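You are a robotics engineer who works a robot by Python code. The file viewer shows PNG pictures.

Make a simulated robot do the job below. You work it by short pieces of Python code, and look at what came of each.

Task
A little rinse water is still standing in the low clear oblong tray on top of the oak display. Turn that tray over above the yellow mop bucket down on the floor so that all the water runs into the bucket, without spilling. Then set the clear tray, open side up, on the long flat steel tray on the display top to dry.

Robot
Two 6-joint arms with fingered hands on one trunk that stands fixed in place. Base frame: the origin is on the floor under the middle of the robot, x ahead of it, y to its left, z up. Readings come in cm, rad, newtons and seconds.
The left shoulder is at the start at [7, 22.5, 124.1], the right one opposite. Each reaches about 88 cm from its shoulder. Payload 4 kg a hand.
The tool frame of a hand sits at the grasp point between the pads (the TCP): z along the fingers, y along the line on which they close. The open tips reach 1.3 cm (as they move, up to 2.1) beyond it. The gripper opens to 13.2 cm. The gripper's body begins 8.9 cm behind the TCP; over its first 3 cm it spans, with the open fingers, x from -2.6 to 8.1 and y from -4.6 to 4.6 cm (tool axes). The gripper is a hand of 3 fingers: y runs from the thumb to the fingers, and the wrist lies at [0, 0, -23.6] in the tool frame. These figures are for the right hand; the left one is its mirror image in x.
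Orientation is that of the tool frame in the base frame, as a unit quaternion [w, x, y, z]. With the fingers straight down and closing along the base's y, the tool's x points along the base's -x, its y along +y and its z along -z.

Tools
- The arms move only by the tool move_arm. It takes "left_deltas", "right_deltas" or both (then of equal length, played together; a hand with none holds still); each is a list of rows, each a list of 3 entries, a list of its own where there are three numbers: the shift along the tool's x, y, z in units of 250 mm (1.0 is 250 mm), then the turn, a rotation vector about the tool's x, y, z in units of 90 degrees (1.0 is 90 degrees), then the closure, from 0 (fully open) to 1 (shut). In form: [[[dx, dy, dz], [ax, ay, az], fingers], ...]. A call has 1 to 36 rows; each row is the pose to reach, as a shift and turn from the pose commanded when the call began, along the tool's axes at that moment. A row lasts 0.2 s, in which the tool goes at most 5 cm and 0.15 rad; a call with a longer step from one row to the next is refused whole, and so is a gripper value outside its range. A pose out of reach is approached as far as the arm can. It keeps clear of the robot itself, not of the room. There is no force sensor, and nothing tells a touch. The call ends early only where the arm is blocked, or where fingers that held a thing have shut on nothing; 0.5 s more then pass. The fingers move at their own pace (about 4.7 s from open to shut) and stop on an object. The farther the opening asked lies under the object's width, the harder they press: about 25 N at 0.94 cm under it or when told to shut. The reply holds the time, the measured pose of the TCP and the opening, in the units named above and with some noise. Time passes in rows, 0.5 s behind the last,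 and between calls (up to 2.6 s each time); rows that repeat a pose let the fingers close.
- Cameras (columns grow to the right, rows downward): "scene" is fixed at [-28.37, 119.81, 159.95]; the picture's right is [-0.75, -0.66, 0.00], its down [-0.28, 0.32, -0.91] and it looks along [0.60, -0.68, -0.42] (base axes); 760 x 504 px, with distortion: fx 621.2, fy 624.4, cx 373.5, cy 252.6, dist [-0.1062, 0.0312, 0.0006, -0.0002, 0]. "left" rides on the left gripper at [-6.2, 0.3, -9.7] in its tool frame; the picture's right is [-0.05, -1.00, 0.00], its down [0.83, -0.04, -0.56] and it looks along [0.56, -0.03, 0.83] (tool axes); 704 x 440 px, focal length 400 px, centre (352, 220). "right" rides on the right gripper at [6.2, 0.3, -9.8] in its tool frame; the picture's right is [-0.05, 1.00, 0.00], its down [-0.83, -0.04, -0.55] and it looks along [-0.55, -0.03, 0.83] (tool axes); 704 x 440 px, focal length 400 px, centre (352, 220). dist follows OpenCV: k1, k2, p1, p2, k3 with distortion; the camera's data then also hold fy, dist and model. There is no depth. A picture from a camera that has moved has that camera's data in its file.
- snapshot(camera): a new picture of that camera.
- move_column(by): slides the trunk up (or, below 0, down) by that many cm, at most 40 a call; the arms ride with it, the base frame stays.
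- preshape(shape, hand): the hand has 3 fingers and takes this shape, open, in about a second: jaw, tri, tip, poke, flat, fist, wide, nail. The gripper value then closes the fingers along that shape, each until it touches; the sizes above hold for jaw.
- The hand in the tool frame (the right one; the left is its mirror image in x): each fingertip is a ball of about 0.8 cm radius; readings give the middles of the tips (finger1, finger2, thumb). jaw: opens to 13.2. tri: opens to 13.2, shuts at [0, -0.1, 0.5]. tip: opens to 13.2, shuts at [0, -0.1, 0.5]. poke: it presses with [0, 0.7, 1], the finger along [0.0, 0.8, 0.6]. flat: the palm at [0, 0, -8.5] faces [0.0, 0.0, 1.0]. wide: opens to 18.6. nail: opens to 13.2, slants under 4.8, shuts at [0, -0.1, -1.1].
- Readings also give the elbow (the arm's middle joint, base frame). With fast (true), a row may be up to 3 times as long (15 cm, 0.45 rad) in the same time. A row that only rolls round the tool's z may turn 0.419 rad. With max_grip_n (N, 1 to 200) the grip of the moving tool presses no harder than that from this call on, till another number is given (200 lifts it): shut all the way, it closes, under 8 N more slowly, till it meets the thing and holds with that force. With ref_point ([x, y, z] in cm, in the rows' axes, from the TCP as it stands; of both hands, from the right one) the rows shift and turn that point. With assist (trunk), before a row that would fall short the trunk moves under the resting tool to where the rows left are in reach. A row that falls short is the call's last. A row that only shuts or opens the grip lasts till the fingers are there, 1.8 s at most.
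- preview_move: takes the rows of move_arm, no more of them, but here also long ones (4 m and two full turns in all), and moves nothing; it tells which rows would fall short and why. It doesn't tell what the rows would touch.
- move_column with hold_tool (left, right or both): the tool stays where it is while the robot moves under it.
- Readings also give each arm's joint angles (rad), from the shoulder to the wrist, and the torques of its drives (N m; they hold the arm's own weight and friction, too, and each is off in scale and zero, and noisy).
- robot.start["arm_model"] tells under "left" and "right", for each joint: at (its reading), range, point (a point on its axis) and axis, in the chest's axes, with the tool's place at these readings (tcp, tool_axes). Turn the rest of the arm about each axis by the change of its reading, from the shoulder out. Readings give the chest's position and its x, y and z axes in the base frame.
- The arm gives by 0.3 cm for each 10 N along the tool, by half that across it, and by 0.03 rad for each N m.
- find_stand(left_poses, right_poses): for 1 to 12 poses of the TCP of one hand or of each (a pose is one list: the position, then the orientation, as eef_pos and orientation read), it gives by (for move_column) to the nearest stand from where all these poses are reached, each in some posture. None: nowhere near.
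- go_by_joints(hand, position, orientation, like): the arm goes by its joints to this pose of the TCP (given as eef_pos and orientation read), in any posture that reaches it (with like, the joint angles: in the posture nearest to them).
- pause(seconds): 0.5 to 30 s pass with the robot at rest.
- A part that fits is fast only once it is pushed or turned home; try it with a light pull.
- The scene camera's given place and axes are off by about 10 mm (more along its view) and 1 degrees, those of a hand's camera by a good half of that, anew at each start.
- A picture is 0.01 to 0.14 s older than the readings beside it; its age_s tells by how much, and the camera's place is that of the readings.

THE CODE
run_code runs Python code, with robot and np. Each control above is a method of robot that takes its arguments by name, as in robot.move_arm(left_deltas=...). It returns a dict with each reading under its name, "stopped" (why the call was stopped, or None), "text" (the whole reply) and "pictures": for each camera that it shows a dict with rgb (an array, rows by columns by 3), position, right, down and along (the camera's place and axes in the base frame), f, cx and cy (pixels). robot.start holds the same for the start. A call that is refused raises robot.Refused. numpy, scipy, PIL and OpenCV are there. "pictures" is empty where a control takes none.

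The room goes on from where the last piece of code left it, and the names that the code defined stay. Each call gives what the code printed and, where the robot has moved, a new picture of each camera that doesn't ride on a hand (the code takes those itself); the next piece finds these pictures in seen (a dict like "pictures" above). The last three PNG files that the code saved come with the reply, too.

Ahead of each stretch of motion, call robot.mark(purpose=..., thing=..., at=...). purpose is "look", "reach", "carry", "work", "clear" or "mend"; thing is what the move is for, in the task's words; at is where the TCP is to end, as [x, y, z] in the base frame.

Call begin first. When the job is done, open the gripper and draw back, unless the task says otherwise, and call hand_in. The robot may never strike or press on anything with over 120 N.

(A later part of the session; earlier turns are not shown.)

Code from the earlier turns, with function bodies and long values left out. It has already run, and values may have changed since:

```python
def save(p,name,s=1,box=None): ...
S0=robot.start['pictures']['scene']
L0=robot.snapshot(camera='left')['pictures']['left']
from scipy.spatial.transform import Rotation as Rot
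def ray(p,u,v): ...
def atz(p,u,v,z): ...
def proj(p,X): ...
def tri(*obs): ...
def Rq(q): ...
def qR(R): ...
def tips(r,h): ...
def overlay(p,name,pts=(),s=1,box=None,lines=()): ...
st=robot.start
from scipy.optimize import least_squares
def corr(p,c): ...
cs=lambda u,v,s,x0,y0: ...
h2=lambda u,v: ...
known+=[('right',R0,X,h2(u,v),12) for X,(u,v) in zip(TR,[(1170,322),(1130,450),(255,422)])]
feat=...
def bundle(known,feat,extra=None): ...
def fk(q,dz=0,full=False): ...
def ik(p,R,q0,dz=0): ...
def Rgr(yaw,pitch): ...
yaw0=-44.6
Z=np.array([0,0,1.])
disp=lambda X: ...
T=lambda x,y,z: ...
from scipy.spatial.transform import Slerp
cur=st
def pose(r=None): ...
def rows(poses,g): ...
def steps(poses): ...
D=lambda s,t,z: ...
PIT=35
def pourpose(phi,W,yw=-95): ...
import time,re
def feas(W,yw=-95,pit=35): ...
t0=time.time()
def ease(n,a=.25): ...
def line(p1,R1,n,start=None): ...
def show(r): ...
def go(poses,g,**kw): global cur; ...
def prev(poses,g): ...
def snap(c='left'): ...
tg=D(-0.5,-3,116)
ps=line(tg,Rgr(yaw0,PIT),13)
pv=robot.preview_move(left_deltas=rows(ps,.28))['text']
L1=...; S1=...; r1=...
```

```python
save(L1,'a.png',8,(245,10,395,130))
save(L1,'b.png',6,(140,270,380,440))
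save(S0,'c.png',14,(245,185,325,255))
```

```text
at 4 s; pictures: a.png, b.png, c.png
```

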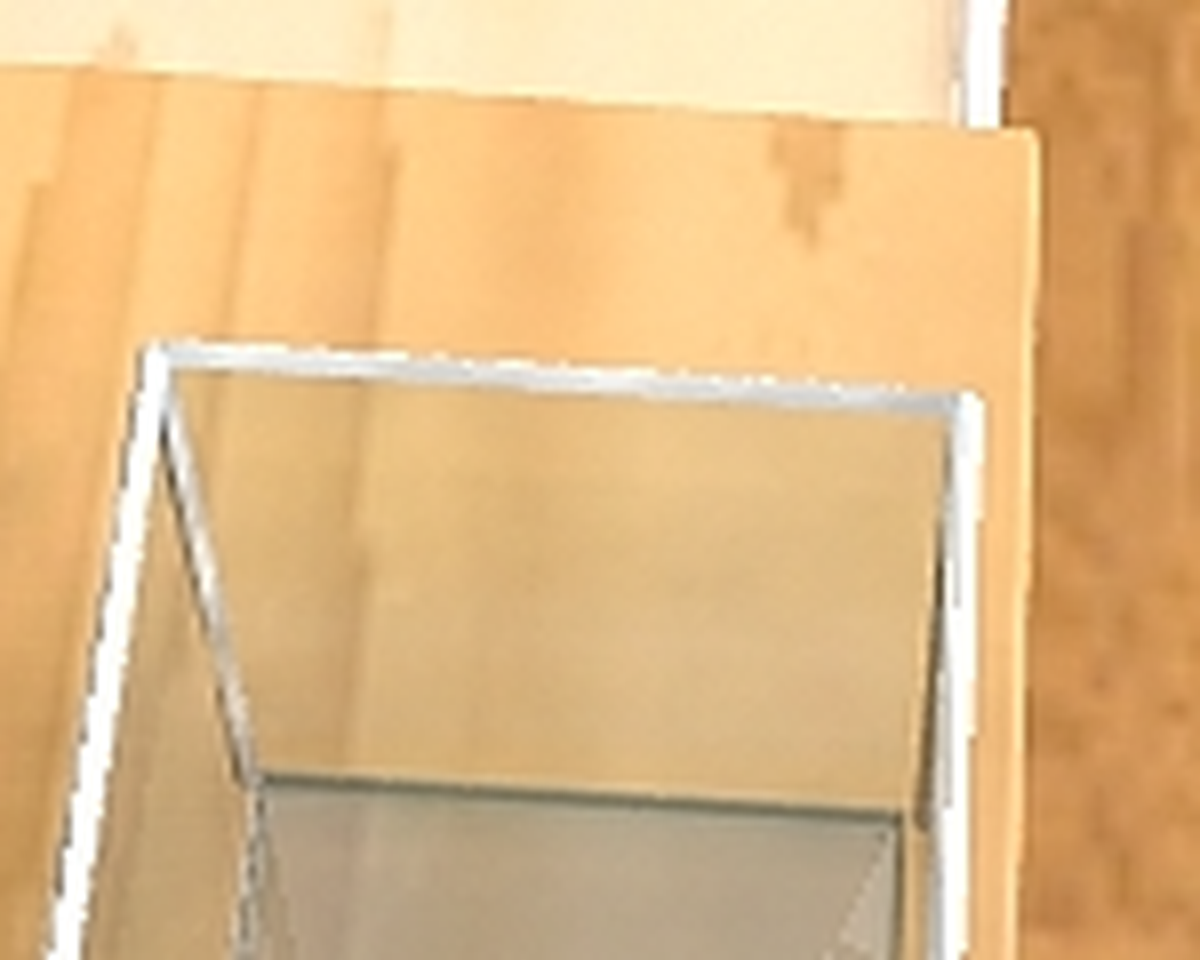

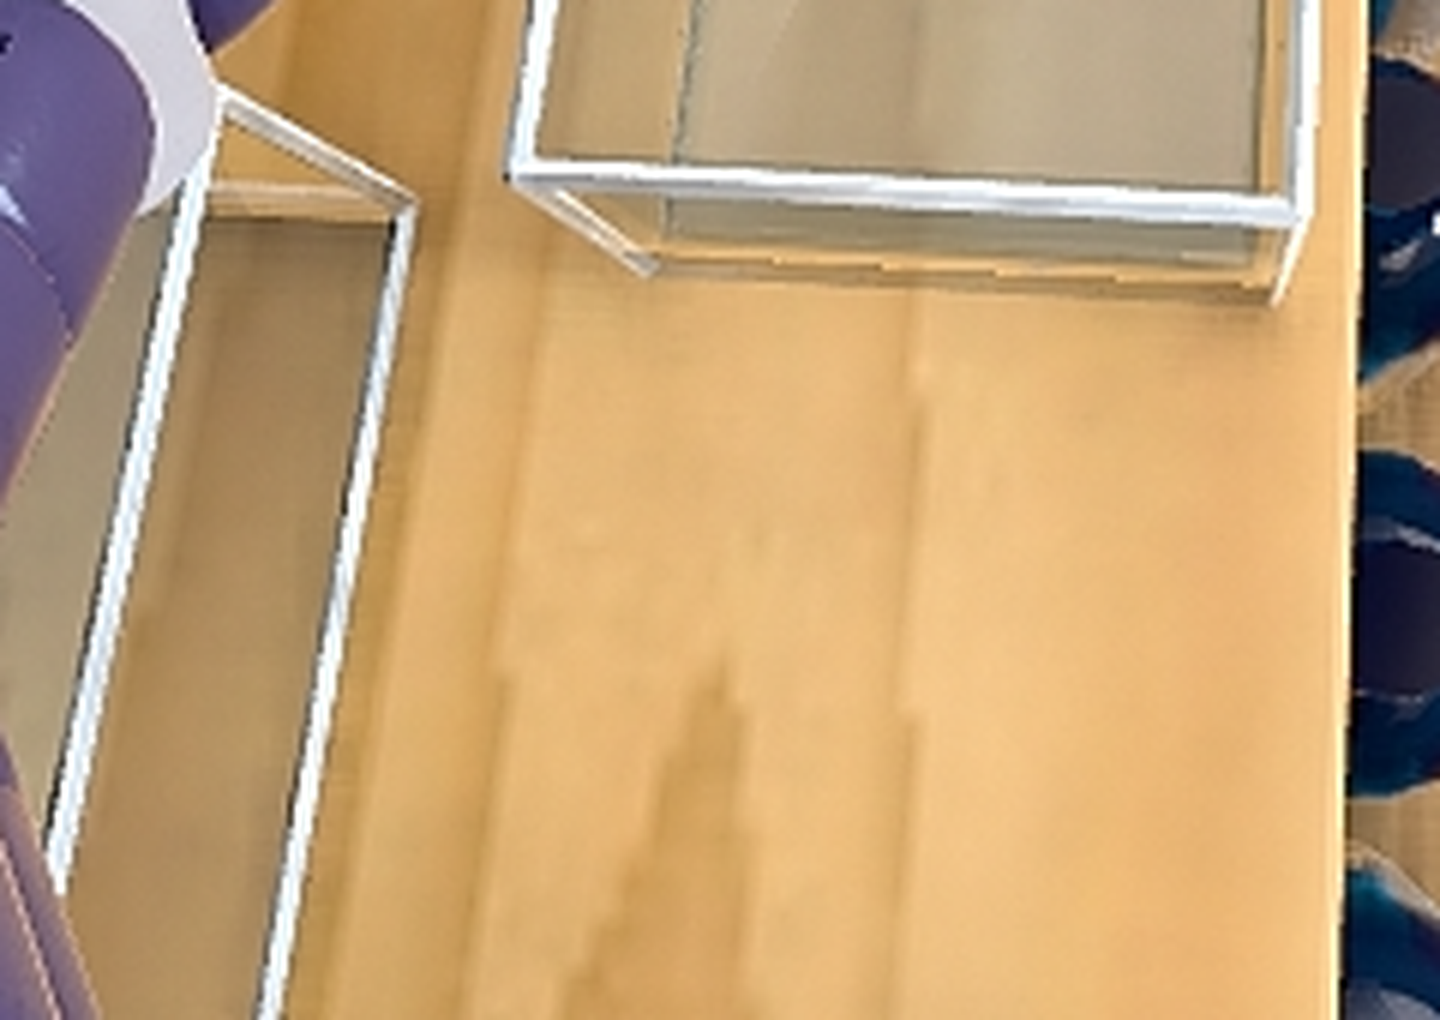

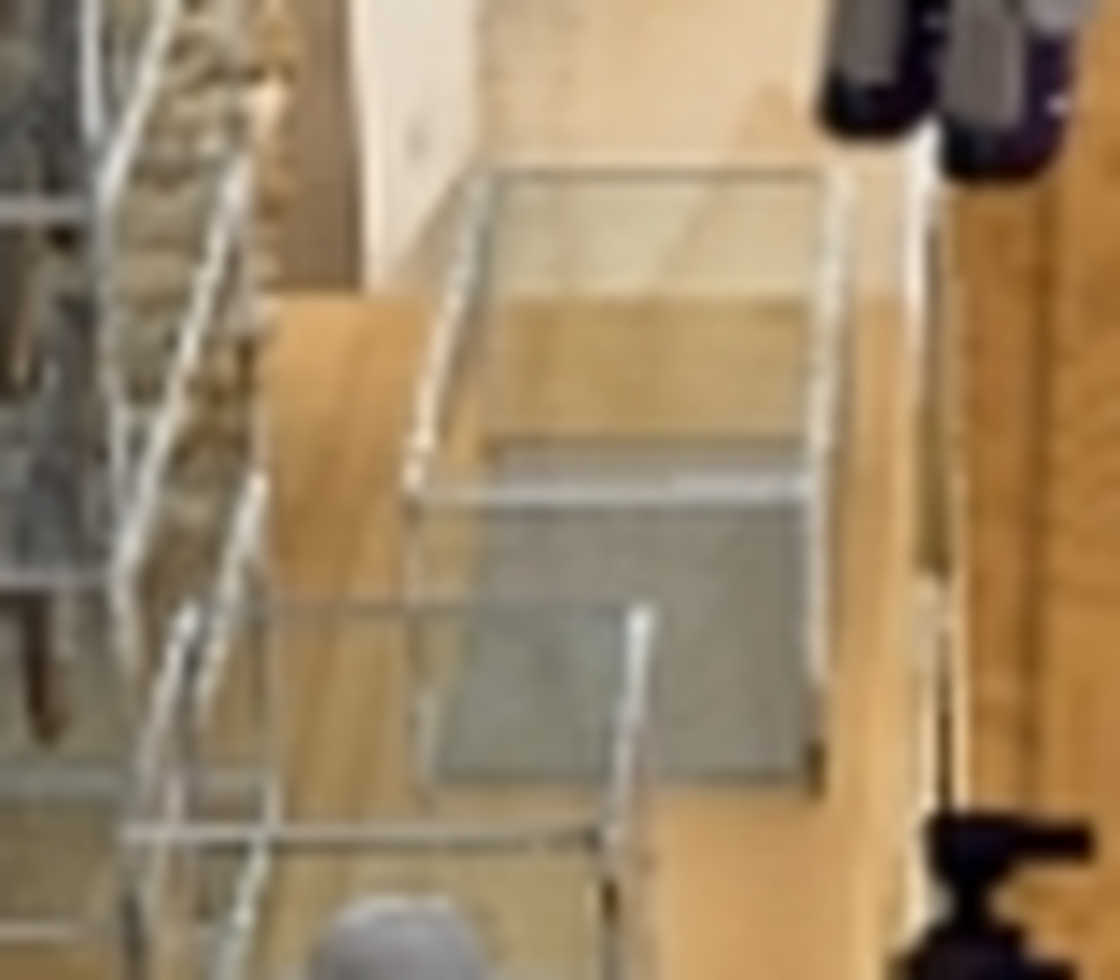

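```python
A=lambda u,v:cs(u,v,8,245,10);B=lambda u,v:cs(u,v,6,140,270);Cc=lambda u,v:cs(u,v,14,245,185)
feat.update({'fl':[('scene',S0,Cc(470,170)),('left',L1,A(143,342))],
'fr':[('scene',S0,Cc(850,170)),('left',L1,A(984,394))],
'nl':[('scene',S0,Cc(403,498)),('left',L1,B(505,181))],
'nr':[('scene',S0,Cc(828,495)),('left',L1,B(1311,226))],
'bnl':[('scene',S0,Cc(418,797)),('left',L1,B(640,279))],
'bnr':[('scene',S0,Cc(826,797)),('left',L1,B(1282,309))],
'tcorner':[('scene',S0,Cc(918,298)),('left',L1,A(1040,130))],
'tw1':[('scene',S0,Cc(262,475)),('left',L1,B(226,84))],
'clipC':[('scene',S0,cs(422,472,8,400,370)),('left',L1,h2(1048,608))]})
feat['clipB']=feat['clipB'][:2]+[('left',L1,h2(965,503))]
def ex(C,P):
    r=[(P['st1'][2]-P['st2'][2])/.1,(P['clipA'][2]-P['clipB'][2])/.2,(P['clipC'][2]-P['clipB'][2])/.2]
    r+=[(P[k][2]-P['fl'][2])/.04 for k in('fr','nl','nr')]+[(P[k][2]-P['bnl'][2])/.05 for k in('bnr','tcorner')]
    r+=list((P['nl']-P['bnl'])[:2]/.04)+list((P['nr']-P['bnr'])[:2]/.04)+list((P['fl']-P['fr']-P['nl']+P['nr'])[:2]/.03)
    return r
C,P,o=bundle(known,feat,ex);print(C)
for k,v in P.items(): print(k,v,disp(v))
Sc=corr(S0,C[0]);L1c=corr(L1,C[1])
print('tower foot',disp(atz(L1c,*B(420,203),P['bnl'][2]+.3)))
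print('tower near foot',disp(atz(Sc,256,276,P['bnl'][2])))
print(o.fun.round(1))
```

```text
cost 9.20726162830991 max 1.392776656564972
[[ 0.388 -0.212 -0.239  0.015  0.014 -0.017]
 [-0.203 -0.103 -0.628  0.001 -0.007 -0.002]
 [ 0.034  0.13  -0.813 -0.     0.    -0.001]]
st1 [ 45.122  52.53  101.322] [-40.874  -4.663 101.322]
st2 [ 51.887  48.257 101.325] [-33.057  -2.955 101.325]
estop [23.254 -9.257 27.497] [-13.061 -64.011  27.497]
clipA [ 66.866 -35.918  29.072] [ 36.712 -52.373  29.072]
clipB [ 69.365 -19.001  29.02 ] [ 26.613 -38.573  29.02 ]
fl [ 90.679  18.974 106.154] [ 15.124   3.432 106.154]
fr [ 85.678  14.038 106.156] [ 15.03   -3.594 106.156]
nl [ 78.993  30.69  106.151] [ -1.423   3.569 106.151]
nr [ 73.993  25.756 106.152] [ -1.518  -3.455 106.152]
bnl [ 78.989  30.692 100.514] [ -1.427   3.568 100.514]
bnr [ 73.998  25.76  100.516] [ -1.517  -3.448 100.516]
tcorner [ 91.5     6.981 100.507] [ 24.13   -4.531 100.507]
tw1 [ 81.255  31.928 106.266] [ -0.681   6.038 106.266]
clipC [ 53.02  -16.606  28.982] [ 13.293 -48.344  28.982]
tower foot [ -0.784   5.94  100.814]
tower near foot [-19.89    6.226 100.514]
[ 0.6 -0.3 -0.2  1.3  1.2 -1.4 -0.5 -0.3 -0.9  0.1 -1.1 -0.2  0.1  0.3
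 -1.2 -0.   0.  -0.1 -0.3 -0.3  0.8  0.1 -0.3  0.1  0.3  0.3 -0.6 -0.3
  0.4 -0.1 -0.3 -0.1 -0.4  0.4 -0.7  0.   0.2 -0.1  0.4  0.1 -0.5  0.3
 -0.1 -0.   0.   0.   0.3  0.1 -0.2 -0.2 -0.   0.   0.   0.  -0.   0.5
 -0.3  0.3  0.6 -0.3  0.3 -0.3 -1.  -0.2  0.5  0.4 -0.  -0.1  0.   0.3
 -0.3 -0.   0.1 -0.2 -0.2  0.2 -1.1 -0.1  0.4 -0.   0.   0.4 -0.1 -0.3
 -0.1  0.2  0.5 -0.  -0.3 -0.8  0.2  0.2 -0.  -0.   0.   0.  -0.2 -0.2
  0.4  0.2 -0.   0.3 -0.2  0.1 -0.1 -0.   0.  -0.1  0.1 -0.  -0.1 -0.1
  0.   0.1]
at 4 s; pictures: none, as the robot has not moved
```

```python
def toolplane(pc,r,uv,x):
    p,R=pose(r);o,d=ray(pc,*uv);o=R.T@(o-p);d=R.T@d;return o+d*(x-o[0])/d[0]
Lc=corr(L0,C[1])
for x in (-2.1,-2.3):
  print('open',[toolplane(Lc,st,h2(*uv),x) for uv in [(145,343),(65,362),(57,520),(178,505)]])
  print('now',[toolplane(L1c,r1,h2(*uv),x) for uv in [(215,343),(137,360),(30,527),(155,510)]])
print('thumb',[toolplane(L1c,r1,h2(*uv),-1.1) for uv in [(1200,470),(1285,500),(1295,640)]])
print('thumb open',[toolplane(Lc,st,h2(*uv),-1.1) for uv in [(1297,473),(1365,655)]])
# from the scene picture at the start (finger 2, outer face)
for uv in [(273,985),(247,1098),(300,835)]: print(toolplane(Sc,st,cs(*uv,6,280,0),2.2))
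for uv in [(540,995),(512,912)]: print(toolplane(Sc,st,cs(*uv,6,280,0),1.1))
p,R=pose(r1);T=lambda x,y,z:p+R@np.array([x,y,z])
overlay(corr(S1,C[0]),'a.png',[T(x,y,-4.5) for x in(-2,2) for y in (6,7,8)]+[T(0,y,-4.5) for y in (-6,-7,-8)]+list(tips(r1,'left')),14,(250,130,345,200))
```

```text
open [array([-2.1  ,  6.817, -1.715]), array([-2.1  ,  7.386, -2.242]), array([-2.1  ,  5.699, -4.88 ]), array([-2.1  ,  4.841, -4.616])]
now [array([-2.1  ,  6.312, -1.811]), array([-2.1  ,  6.927, -2.293]), array([-2.1  ,  6.116, -5.137]), array([-2.1  ,  5.261, -4.857])]
open [array([-2.3  ,  6.536, -2.082]), array([-2.3  ,  7.08 , -2.586]), array([-2.3  ,  5.467, -5.108]), array([-2.3  ,  4.647, -4.856])]
now [array([-2.3  ,  6.064, -2.183]), array([-2.3  ,  6.652, -2.644]), array([-2.3  ,  5.877, -5.361]), array([-2.3  ,  5.059, -5.093])]
thumb [array([-1.1  , -5.618, -2.088]), array([-1.1  , -6.353, -2.642]), array([-1.1  , -5.091, -4.882])]
thumb open [array([-1.1  , -7.233, -1.848]), array([-1.1  , -6.023, -4.856])]
[ 2.2    6.23  -4.999]
[ 2.2    7.318 -1.795]
[ 2.2    5.11  -9.267]
[ 1.1   -6.821 -1.806]
[ 1.1   -5.391 -4.806]
at 4 s; pictures: a.png
```

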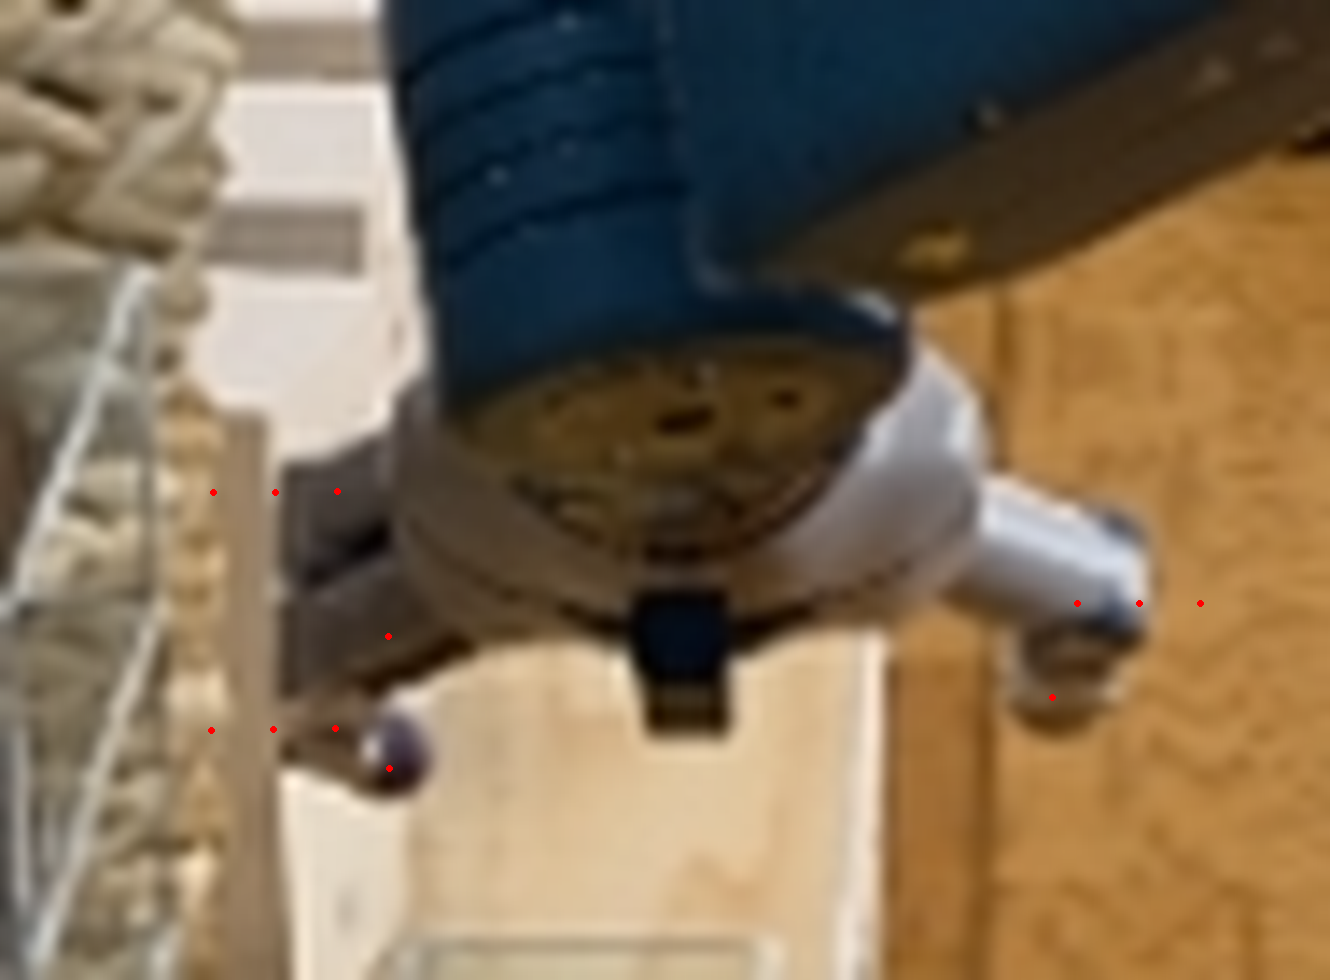

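```python
Nn=(P['nl']+P['nr'])/2;Ff=(P['fl']+P['fr'])/2;ZT=P['bnl'][2]
at=(Ff-Nn);at[2]=0;TLn=np.linalg.norm(at);at/=TLn;bt=np.cross(Z,at);yawt=np.degrees(np.arctan2(at[1],at[0]))
N1=np.array([Nn[0],Nn[1],ZT]);E=lambda s,t,h:N1+at*s+bt*t+Z*h;Ei=lambda X:np.array([(X-N1)@at,(X-N1)@bt,X[2]-ZT])
print(yawt,TLn,Ei(P['tw1']))
FG={13.2:[(3.6,-9.3),(5.95,-4.9),(7.15,-1.75),(7.4,.5)],9.4:[(3.6,-9.3),(6.3,-5.1),(6.45,-1.8),(5.55,.5)],7.0:[(3.6,-9.3),(6.1,-5.0),(5.7,-1.65),(4.35,.5)]}
def fing(g):
    ks=sorted(FG);a=np.array([FG[k] for k in ks]);J=np.array([[np.interp(g,ks,a[:,i,j]) for j in (0,1)] for i in range(4)])
    return np.array([[x,*(J[i]+(J[i+1]-J[i])*u)] for x in(-1.6,1.6) for i in range(3) for u in np.linspace(0,1,12)])
def clear(p,R,g):
    Q=np.array([Ei(p+R@x) for x in fing(g)]);return (np.hypot(np.maximum(Q[:,0]-.75,0),np.maximum(5.9-Q[:,1],0))).min()-.88
def gp(c,t,h,yw,gam):
    R=Rgr(yawt+yw,PIT)@Rot.from_rotvec([-np.radians(gam),0,0]).as_matrix();return E(c,t,h)-.5*R[:,2],R
for c,yw,gam,dl in [(4.5,7,5,1.1),(5,6,6,1.0),(5,5,8,.8),(6,4,8,.8)]:
    out=[]
    for g,t in [(13.2,-2.4),(11.3,-2.0),(9.4,-1.6),(7,-dl)]:
        p,R=gp(c,t,3.55,yw,gam);tp=[Ei(p+R@np.array([x,g/2+.82,.5])) for x in(-1.2,1.2)]
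        out.append((g,round(clear(p,R,g),2),round(min(x[1] for x in tp)-.8-3.52,2)))
    print(c,yw,gam,out,tp,ik(p,R,cur['left_joint angles']))
```

```text
-45.07842592328531 16.54778171848904 [0.739 5.988 5.752]
4.5 7 5 [(13.2, np.float64(0.71), np.float64(0.47)), (11.3, np.float64(0.87), np.float64(-0.06)), (9.4, np.float64(0.84), np.float64(-0.59)), (7, np.float64(0.97), np.float64(-1.27))] [array([4.353, 3.218, 4.749]), array([2.986, 3.05 , 2.783])] (array([ 2.141,  0.285,  0.   ,  1.306,  1.433, -0.529, -0.556]), np.float64(3.208439584493304e-14))
5 6 6 [(13.2, np.float64(0.88), np.float64(0.48)), (11.3, np.float64(0.9), np.float64(-0.05)), (9.4, np.float64(0.85), np.float64(-0.58)), (7, np.float64(0.95), np.float64(-1.16))] [array([4.868, 3.306, 4.792]), array([3.499, 3.162, 2.826])] (array([ 2.132,  0.274,  0.   ,  1.289,  1.436, -0.527, -0.555]), np.float64(5.238793579544957e-14))
5 5 8 [(13.2, np.float64(0.89), np.float64(0.47)), (11.3, np.float64(0.94), np.float64(-0.06)), (9.4, np.float64(0.9), np.float64(-0.59)), (7, np.float64(0.83), np.float64(-0.96))] [array([4.822, 3.479, 4.878]), array([3.451, 3.359, 2.912])] (array([ 2.135,  0.27 ,  0.   ,  1.3  ,  1.478, -0.508, -0.602]), np.float64(2.2285398429812648e-14))
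6 4 8 [(13.2, np.float64(1.3), np.float64(0.5)), (11.3, np.float64(1.26), np.float64(-0.03)), (9.4, np.float64(1.12), np.float64(-0.56)), (7, np.float64(0.86), np.float64(-0.93))] [array([5.897, 3.481, 4.878]), array([4.524, 3.385, 2.912])] (array([ 2.112,  0.252,  0.   ,  1.254,  1.442, -0.524, -0.552]), np.float64(3.857732598647523e-14))
at 4 s; pictures: none, as the robot has not moved
```

```python
pg,Rg=gp(5,-2.35,3.45,5,7)
pa=pg+Z*4.8
robot.mark(purpose='reach',thing='clear oblong tray',at=pg.tolist())
go(line(pa,Rg,7),np.linspace(.23,0,7))
r2=cur;L2=snap();S2=snap('scene')
def boxlines(o,a,b,n,L=16.55,Wd=7.03,H=5.64):
    c=lambda s,t,h:o+a*s+b*t+n*h
    q=[(0,-Wd/2),(0,Wd/2),(L,Wd/2),(L,-Wd/2)]
    return [(c(*q[i],h),c(*q[(i+1)%4],h)) for i in range(4) for h in (0,H)]+[(c(*k,0),c(*k,H)) for k in q]
tp=tips(cur,'left');print([Ei(x) for x in tp])
overlay(corr(L2,C[1]),'l.png',list(tp)+list(tp-Z*4.8),2,None,boxlines(N1,at,bt,Z)+[(E(.74,5.95,0),E(.74,5.95,12))])
overlay(corr(S2,C[0]),'a.png',[],8,(220,120,370,270))
```

```text
steps (np.float64(1.3535172689306876), 0.033956142204701306)
stopped None t 5.5
left_eef_pos [77.93, 23.4, 109.12]
left_orientation [0.448, 0.279, 0.843, -0.105]
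left_finger_gap 13.05
left_fingertips [[-1.22, 7.39, 0.47], [1.19, 7.43, 0.52], [0.05, -7.49, 0.35]]
left_joint angles [2.267, 0.269, 0.0, 1.379, 1.335, -0.494, -0.461]
left_joint torques [17.26, -2.57, -0.08, -6.19, 0.36, -0.29, -0.05]
chest position [2.42, 0.02, 124.06]
err [-0.08   0.162  0.072] [ 0.008  0.006 -0.002]
[array([4.152, 5.005, 9.867]), array([2.788, 4.938, 7.88 ]), array([ 6.055, -9.666,  7.817])]
at 5 s; pictures: scene, l.png, a.png
```

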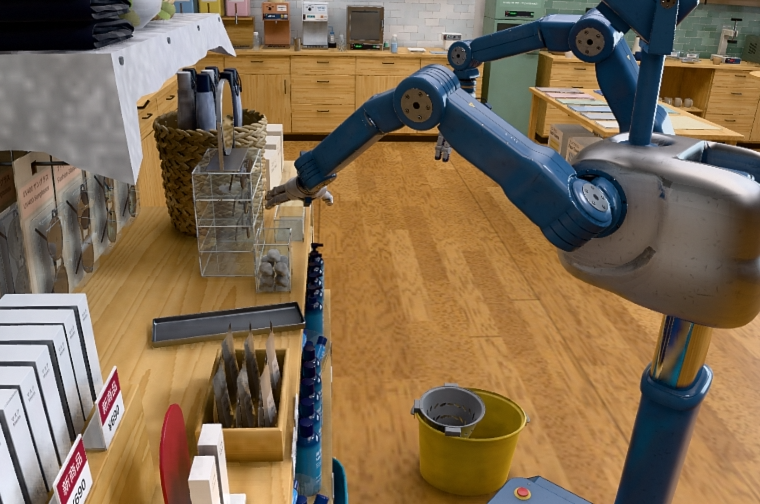

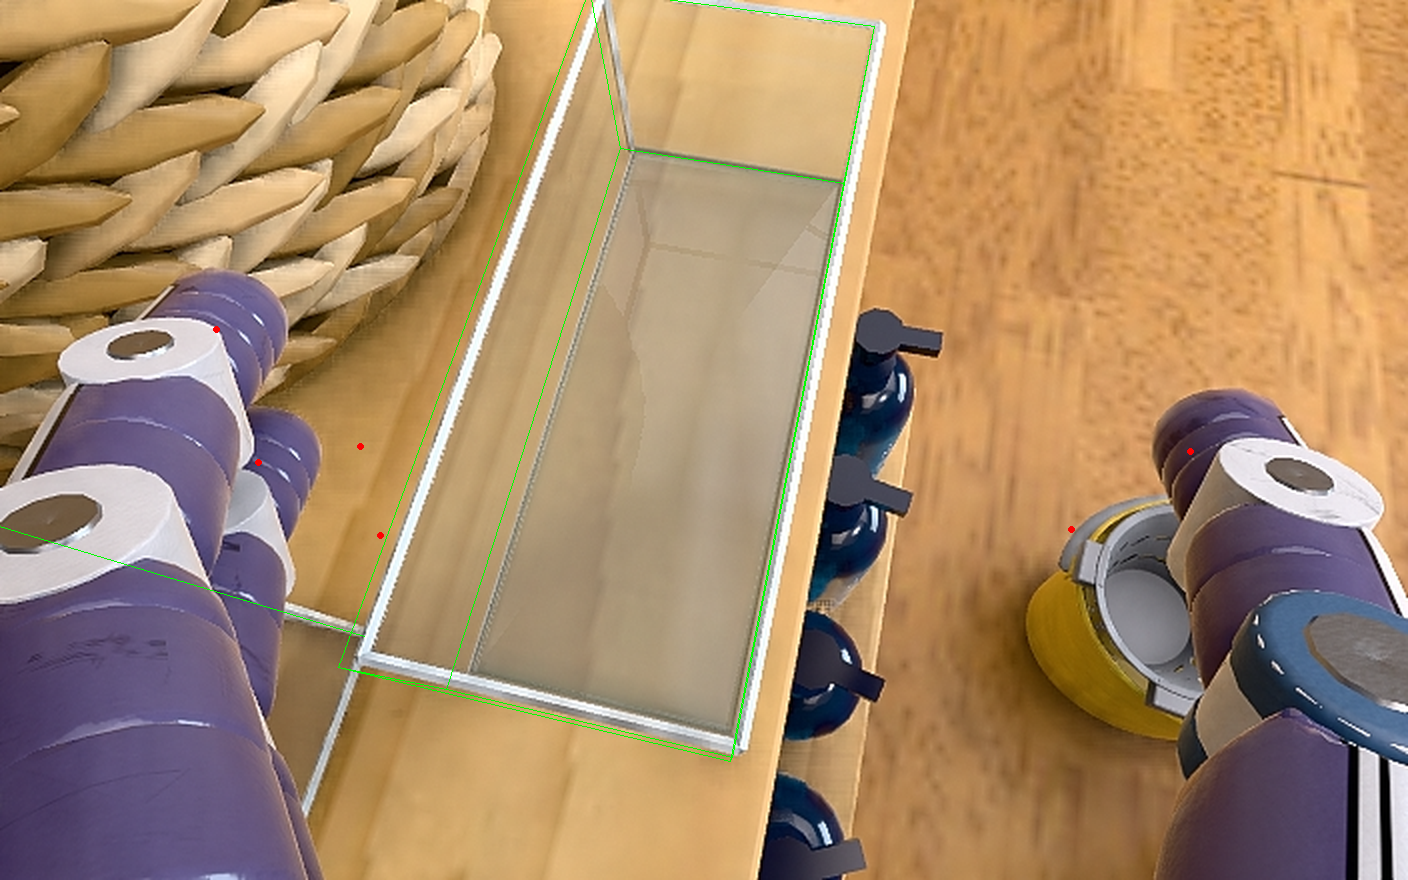

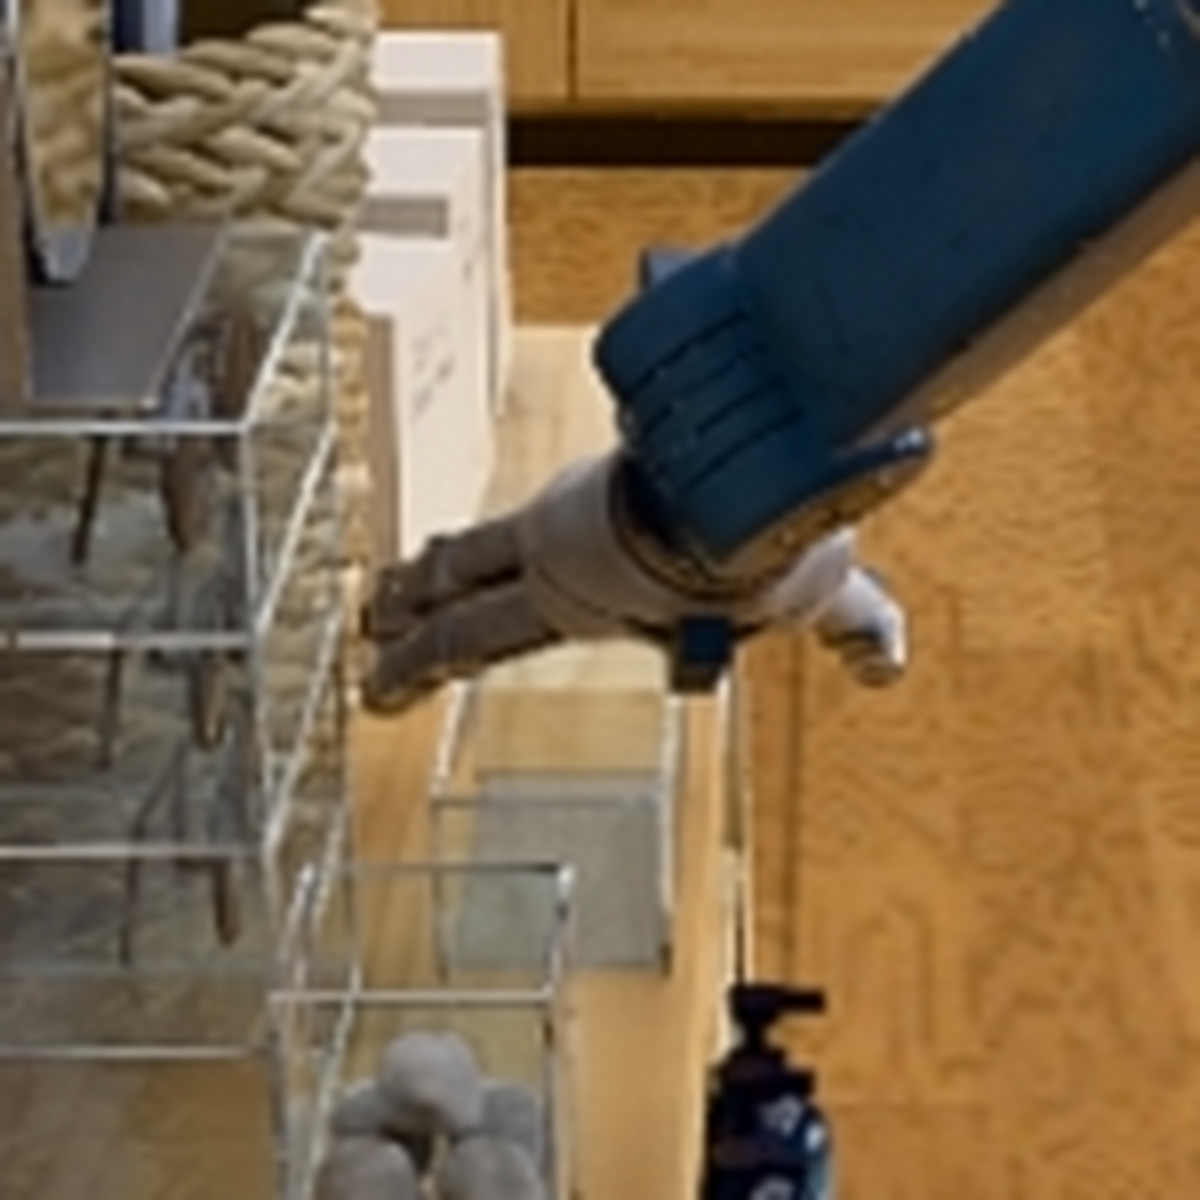

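```python
feat['fr'].append(('left',L2,h2(886,22)));feat['nl'].append(('left',L2,h2(355,663)));feat['nr'].append(('left',L2,h2(745,754)))
feat['clipB'].append(('left',L2,h2(1087,565)))
C,P,o=bundle(known,feat,ex);print(C)
for k,v in P.items(): print(k,v,Ei(v))
rr=robot.snapshot(camera='left');show(rr);print(rr['pictures']['left']['position'],L2['position'])
```

```text
cost 16.67317565125109 max 1.6548173458598172
[[ 0.325 -0.421 -0.476  0.013  0.015 -0.02 ]
 [-0.42  -0.302 -0.238  0.003 -0.002  0.002]
 [ 0.039  0.137 -0.851  0.001 -0.003 -0.002]]
st1 [ 45.255  52.38  101.119] [-39.164  -5.061   0.606]
st2 [ 51.96   48.161 101.13 ] [-31.441  -3.292   0.616]
estop [ 23.231 -10.2    26.568] [-10.404 -64.846 -73.946]
clipA [ 66.795 -36.407  28.576] [ 38.915 -52.504 -71.938]
clipB [ 69.26  -19.471  28.521] [ 28.664 -38.8   -71.992]
fl [ 91.12   18.549 105.753] [17.179  3.526  5.239]
fr [ 86.1    13.565 105.765] [17.162 -3.549  5.251]
nl [ 79.371  30.427 105.744] [0.472 3.594 5.23 ]
nr [ 74.354  25.452 105.751] [ 0.451 -3.471  5.237]
bnl [ 79.367  30.431 100.138] [ 0.466  3.594 -0.376]
bnr [ 74.356  25.466 100.139] [ 0.443 -3.46  -0.375]
tcorner [ 91.879   6.546 100.131] [26.213 -4.412 -0.383]
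tw1 [ 81.628  31.696 105.947] [1.167 6.089 5.434]
clipC [ 52.97  -17.18   28.459] [ 15.538 -48.717 -72.055]
Traceback (most recent call last):
  File "code16", line 6, in <module>
    rr=robot.snapshot(camera='left');show(rr);print(rr['pictures']['left']['position'],L2['position'])
                                     ~~~~^^^^
  File "code10", line 9, in show
    print('stopped',r['stopped'],'t',r['clock']);
                                     ~^^^^^^^^^
KeyError: 'clock'
at 5 s; pictures: none, as the robot has not moved
```

```python
Nn=(P['nl']+P['nr'])/2;Ff=(P['fl']+P['fr'])/2;ZT=P['bnl'][2]
at=(Ff-Nn);at[2]=0;TLn=np.linalg.norm(at);at/=TLn;bt=np.cross(Z,at);yawt=np.degrees(np.arctan2(at[1],at[0]))
N1=np.array([Nn[0],Nn[1],ZT])
pg,Rg=gp(5,-2.35,3.55,5,7)
robot.mark(purpose='reach',thing='clear oblong tray',at=pg.tolist())
go(line(pg,Rg,6),0)
r3=cur;L3=snap();S3=snap('scene')
tp=tips(cur,'left');print([Ei(x) for x in tp])
overlay(corr(L3,C[1]),'l.png',list(tp),2,None,boxlines(N1,at,bt,Z,TLn,7.06,5.61)+[(E(.71,6.0,0),E(.71,6.0,8))])
overlay(corr(S3,C[0]),'a.png',[],8,(220,120,370,270))
```

```text
steps (np.float64(1.0560427518073647), 0.002038226029121279)
stopped None t 7.2
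left_eef_pos [78.33, 23.05, 104.0]
left_orientation [0.451, 0.279, 0.841, -0.109]
left_finger_gap 13.16
left_fingertips [[-1.22, 7.39, 0.47], [1.2, 7.31, 0.59], [0.02, -7.61, 0.42]]
left_joint angles [2.142, 0.257, 0.0, 1.333, 1.513, -0.522, -0.637]
left_joint torques [17.93, -1.43, -0.09, -5.61, 0.38, -0.58, 0.01]
chest position [2.39, 0.03, 124.06]
err [-0.027  0.102  0.028] [-0.001  0.001 -0.001]
[array([4.217, 5.003, 5.098]), array([2.945, 4.824, 3.043]), array([ 6.239, -9.776,  3.087])]
at 7 s; pictures: scene, l.png, a.png
```

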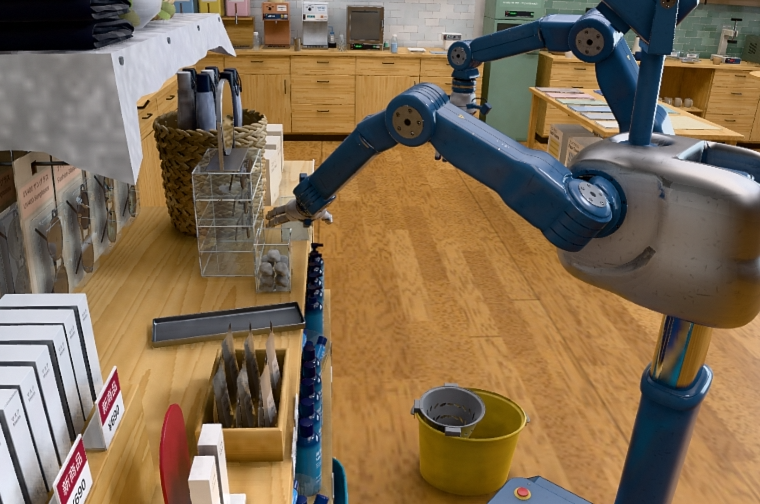

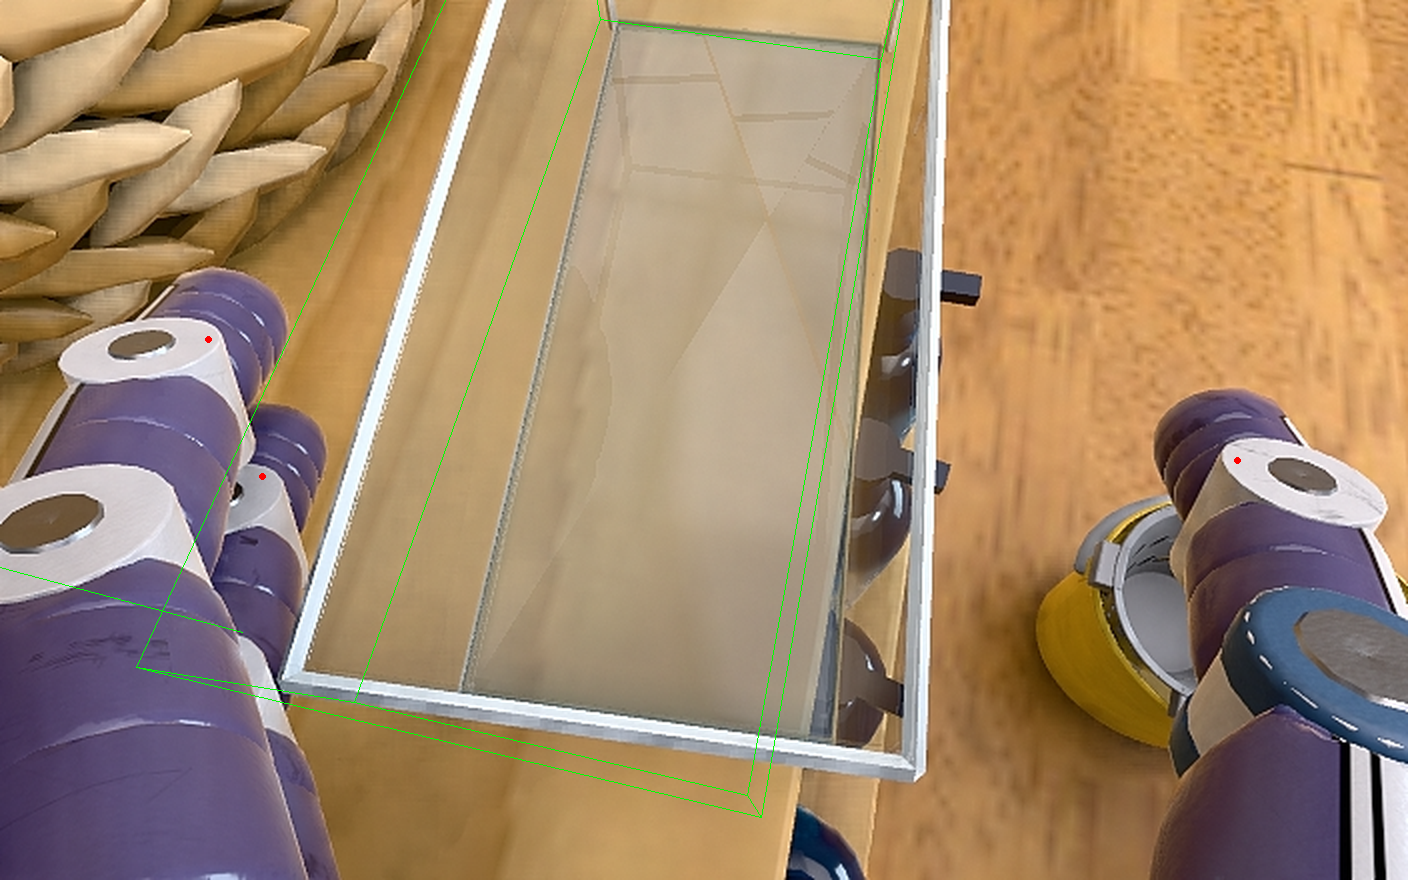

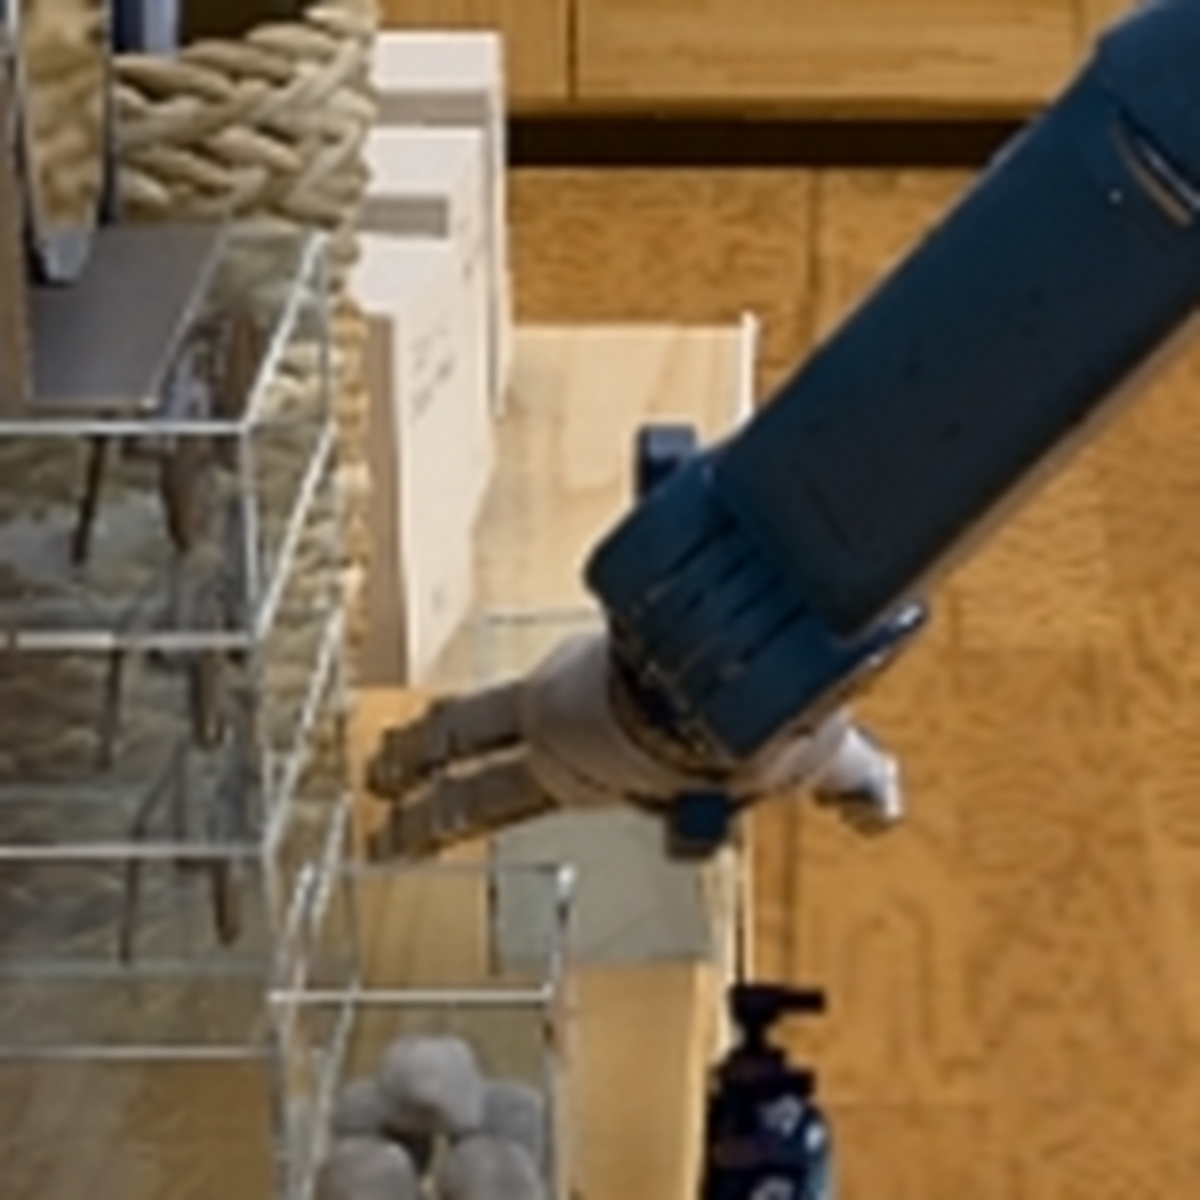

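```python
BL,BW,BH=16.7,7.05,5.6
def fitbox(pc,pts,lns,o0,R0,prior=None,dims=None):
    # pts: (box point, uv); lns: (box point a, box point b, uv)
    def res(x):
        R=R0@Rot.from_rotvec(x[3:]).as_matrix();o=o0+x[:3];r=[]
        for b,uv in pts: r+=list(proj(pc,o+R@np.array(b))-uv)
        for a,b,uv in lns:
            pa,pb=proj(pc,o+R@np.array(a)),proj(pc,o+R@np.array(b));dd=(pb-pa)/np.linalg.norm(pb-pa);w=np.array(uv)-pa
            r.append(dd[0]*w[1]-dd[1]*w[0])
        if prior is not None: r+=list(x/np.array(prior))
        return r
    s=least_squares(res,np.zeros(6));print('res',np.round(s.fun,1))
    return o0+s.x[:3],R0@Rot.from_rotvec(s.x[3:]).as_matrix()
w=BW/2;Rt0=np.array([at,bt,Z]).T
L3c=corr(L3,C[1])
pts=[((0,w,BH),h2(280,682)),((0,-w,BH),h2(927,772))]
lns=[((0,w,BH),(BL,w,BH),h2(489,0)),((0,-w,BH),(BL,-w,BH),h2(952,0)),((BL,w,0),(BL,w,BH),h2(606,10)),((BL,-w,0),(BL,-w,BH),h2(900,30))]
for pr in (None,[9,9,.02,.001,.001,9]):
    ob,Rb=fitbox(L3c,pts,lns,N1,Rt0,pr);print(Ei(ob),np.degrees(Rot.from_matrix(Rt0.T@Rb).as_rotvec()))
overlay(L3c,'l.png',[],2,None,boxlines(ob,*Rb.T,BL,BW,BH))
overlay(corr(S3,C[0]),'a.png',[],12,(250,180,340,260),boxlines(ob,*Rb.T,BL,BW,BH))
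```

```text
res [-0.2 -0.1  0.3  0.4 -0.4  0.6 -2.4  2.3]
[ 0.569 -1.604  0.001] [ 0.088 -0.814  4.758]
res [-0.6 -0.2  0.4  0.3 -2.4  1.8 -1.9  2.2 -0.1 -0.2  0.7  0.  -0.5  0. ]
[ 0.493 -1.614  0.014] [ 0.002 -0.027  4.78 ]
at 7 s; pictures: l.png, a.png
```

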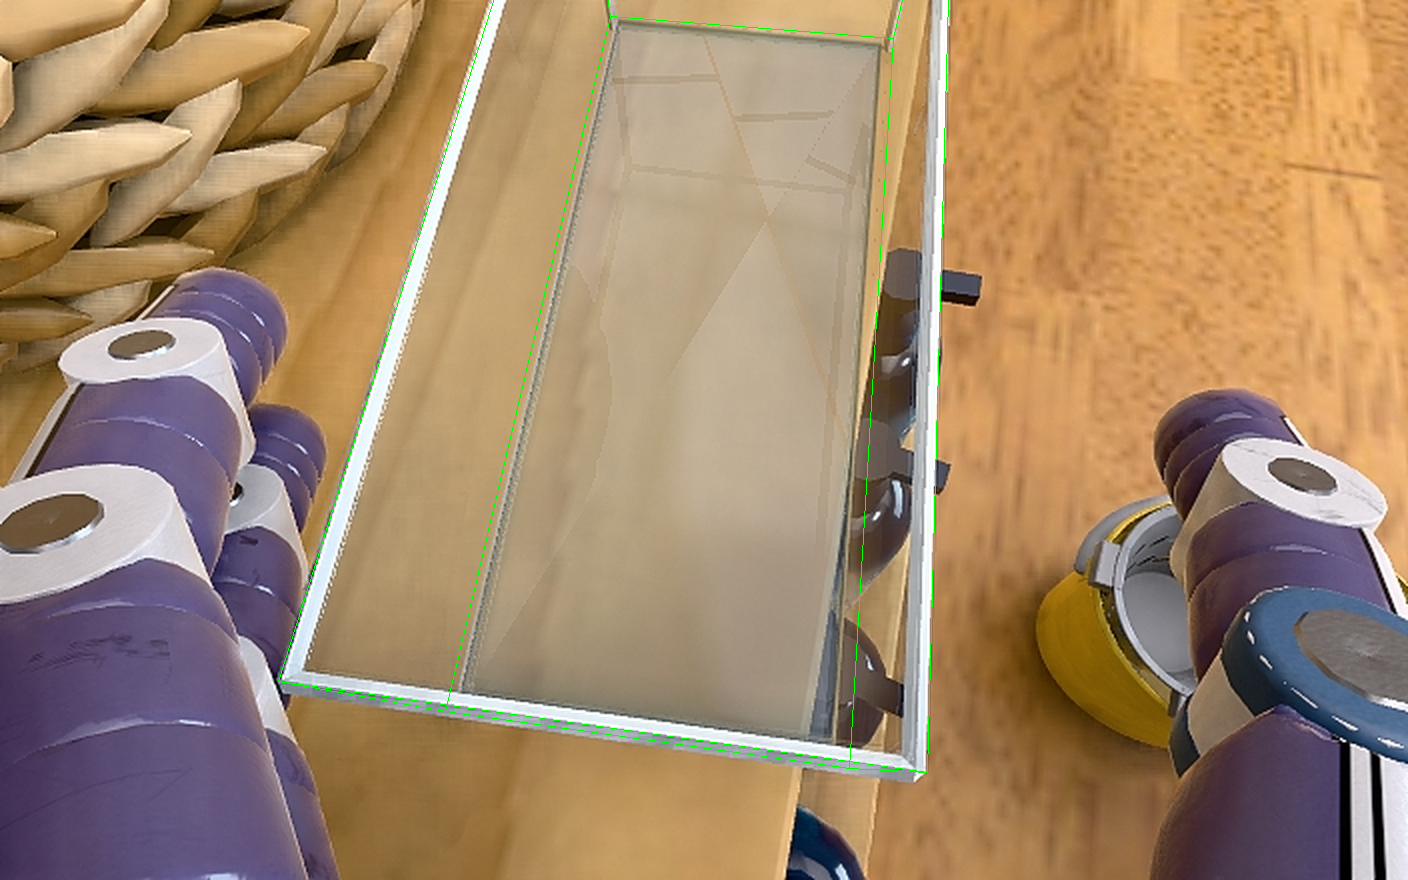

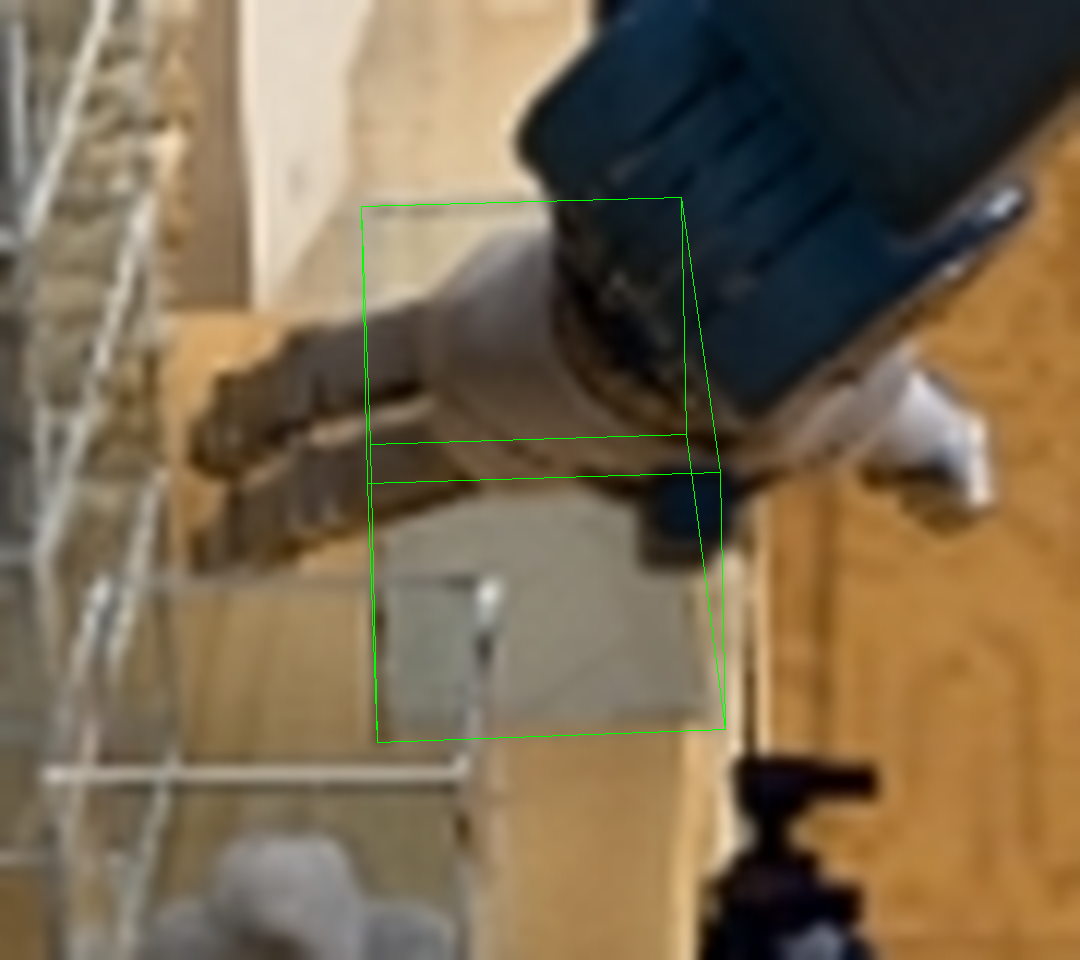

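```python
ps=[];gs=[]
for u in np.arange(1,11)/10:
    g=13.2-(13.2-7.6)*u
    p,R=gp(5+.1*u,-2.27+(2.27-1.23)*u**1.15,3.57+.05*u,4.9,7-5*u**1.5);ps.append((p,R));gs.append(1-g/13.2)
    print(round(g,1),round(clear(p,R,g)+.1,2))
ps+=[ps[-1]];gs+=[1.0]
robot.mark(purpose='reach',thing='clear oblong tray',at=ps[-1][0].tolist())
go(ps,gs,max_grip_n=20)
r4=cur;L4=snap();S4=snap('scene')
tp=tips(cur,'left');print([Ei(x) for x in tp])
overlay(corr(L4,C[1]),'l.png',list(tp),2,None,boxlines(ob,*Rb.T,BL,BW,BH))
overlay(corr(S4,C[0]),'a.png',[],8,(220,120,370,270))
```

```text
12.6 0.91
12.1 0.93
11.5 0.92
11.0 0.91
10.4 0.9
9.8 0.88
9.3 0.86
8.7 0.88
8.2 0.87
7.6 0.74
steps (np.float64(0.14466167588970844), 0.012757050606245674)
stopped None t 11.3
left_eef_pos [79.31, 23.67, 103.91]
left_orientation [0.44, 0.299, 0.834, -0.146]
left_finger_gap 6.4
left_fingertips [[-1.2, 3.96, 0.57], [1.14, 3.85, 0.56], [0.0, -4.25, 0.41]]
left_joint angles [2.075, 0.281, 0.0, 1.183, 1.295, -0.635, -0.429]
left_joint torques [19.4, -1.79, -0.02, -5.88, 0.51, -0.37, -0.06]
chest position [2.42, 0.04, 124.06]
err [ 0.06  -0.03  -0.134] [-0.003 -0.003 -0.001]
[array([5.457, 2.79 , 4.51 ]), array([4.132, 2.567, 2.592]), array([ 5.57 , -5.441,  3.455])]
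at 11 s; pictures: scene, l.png, a.png
```

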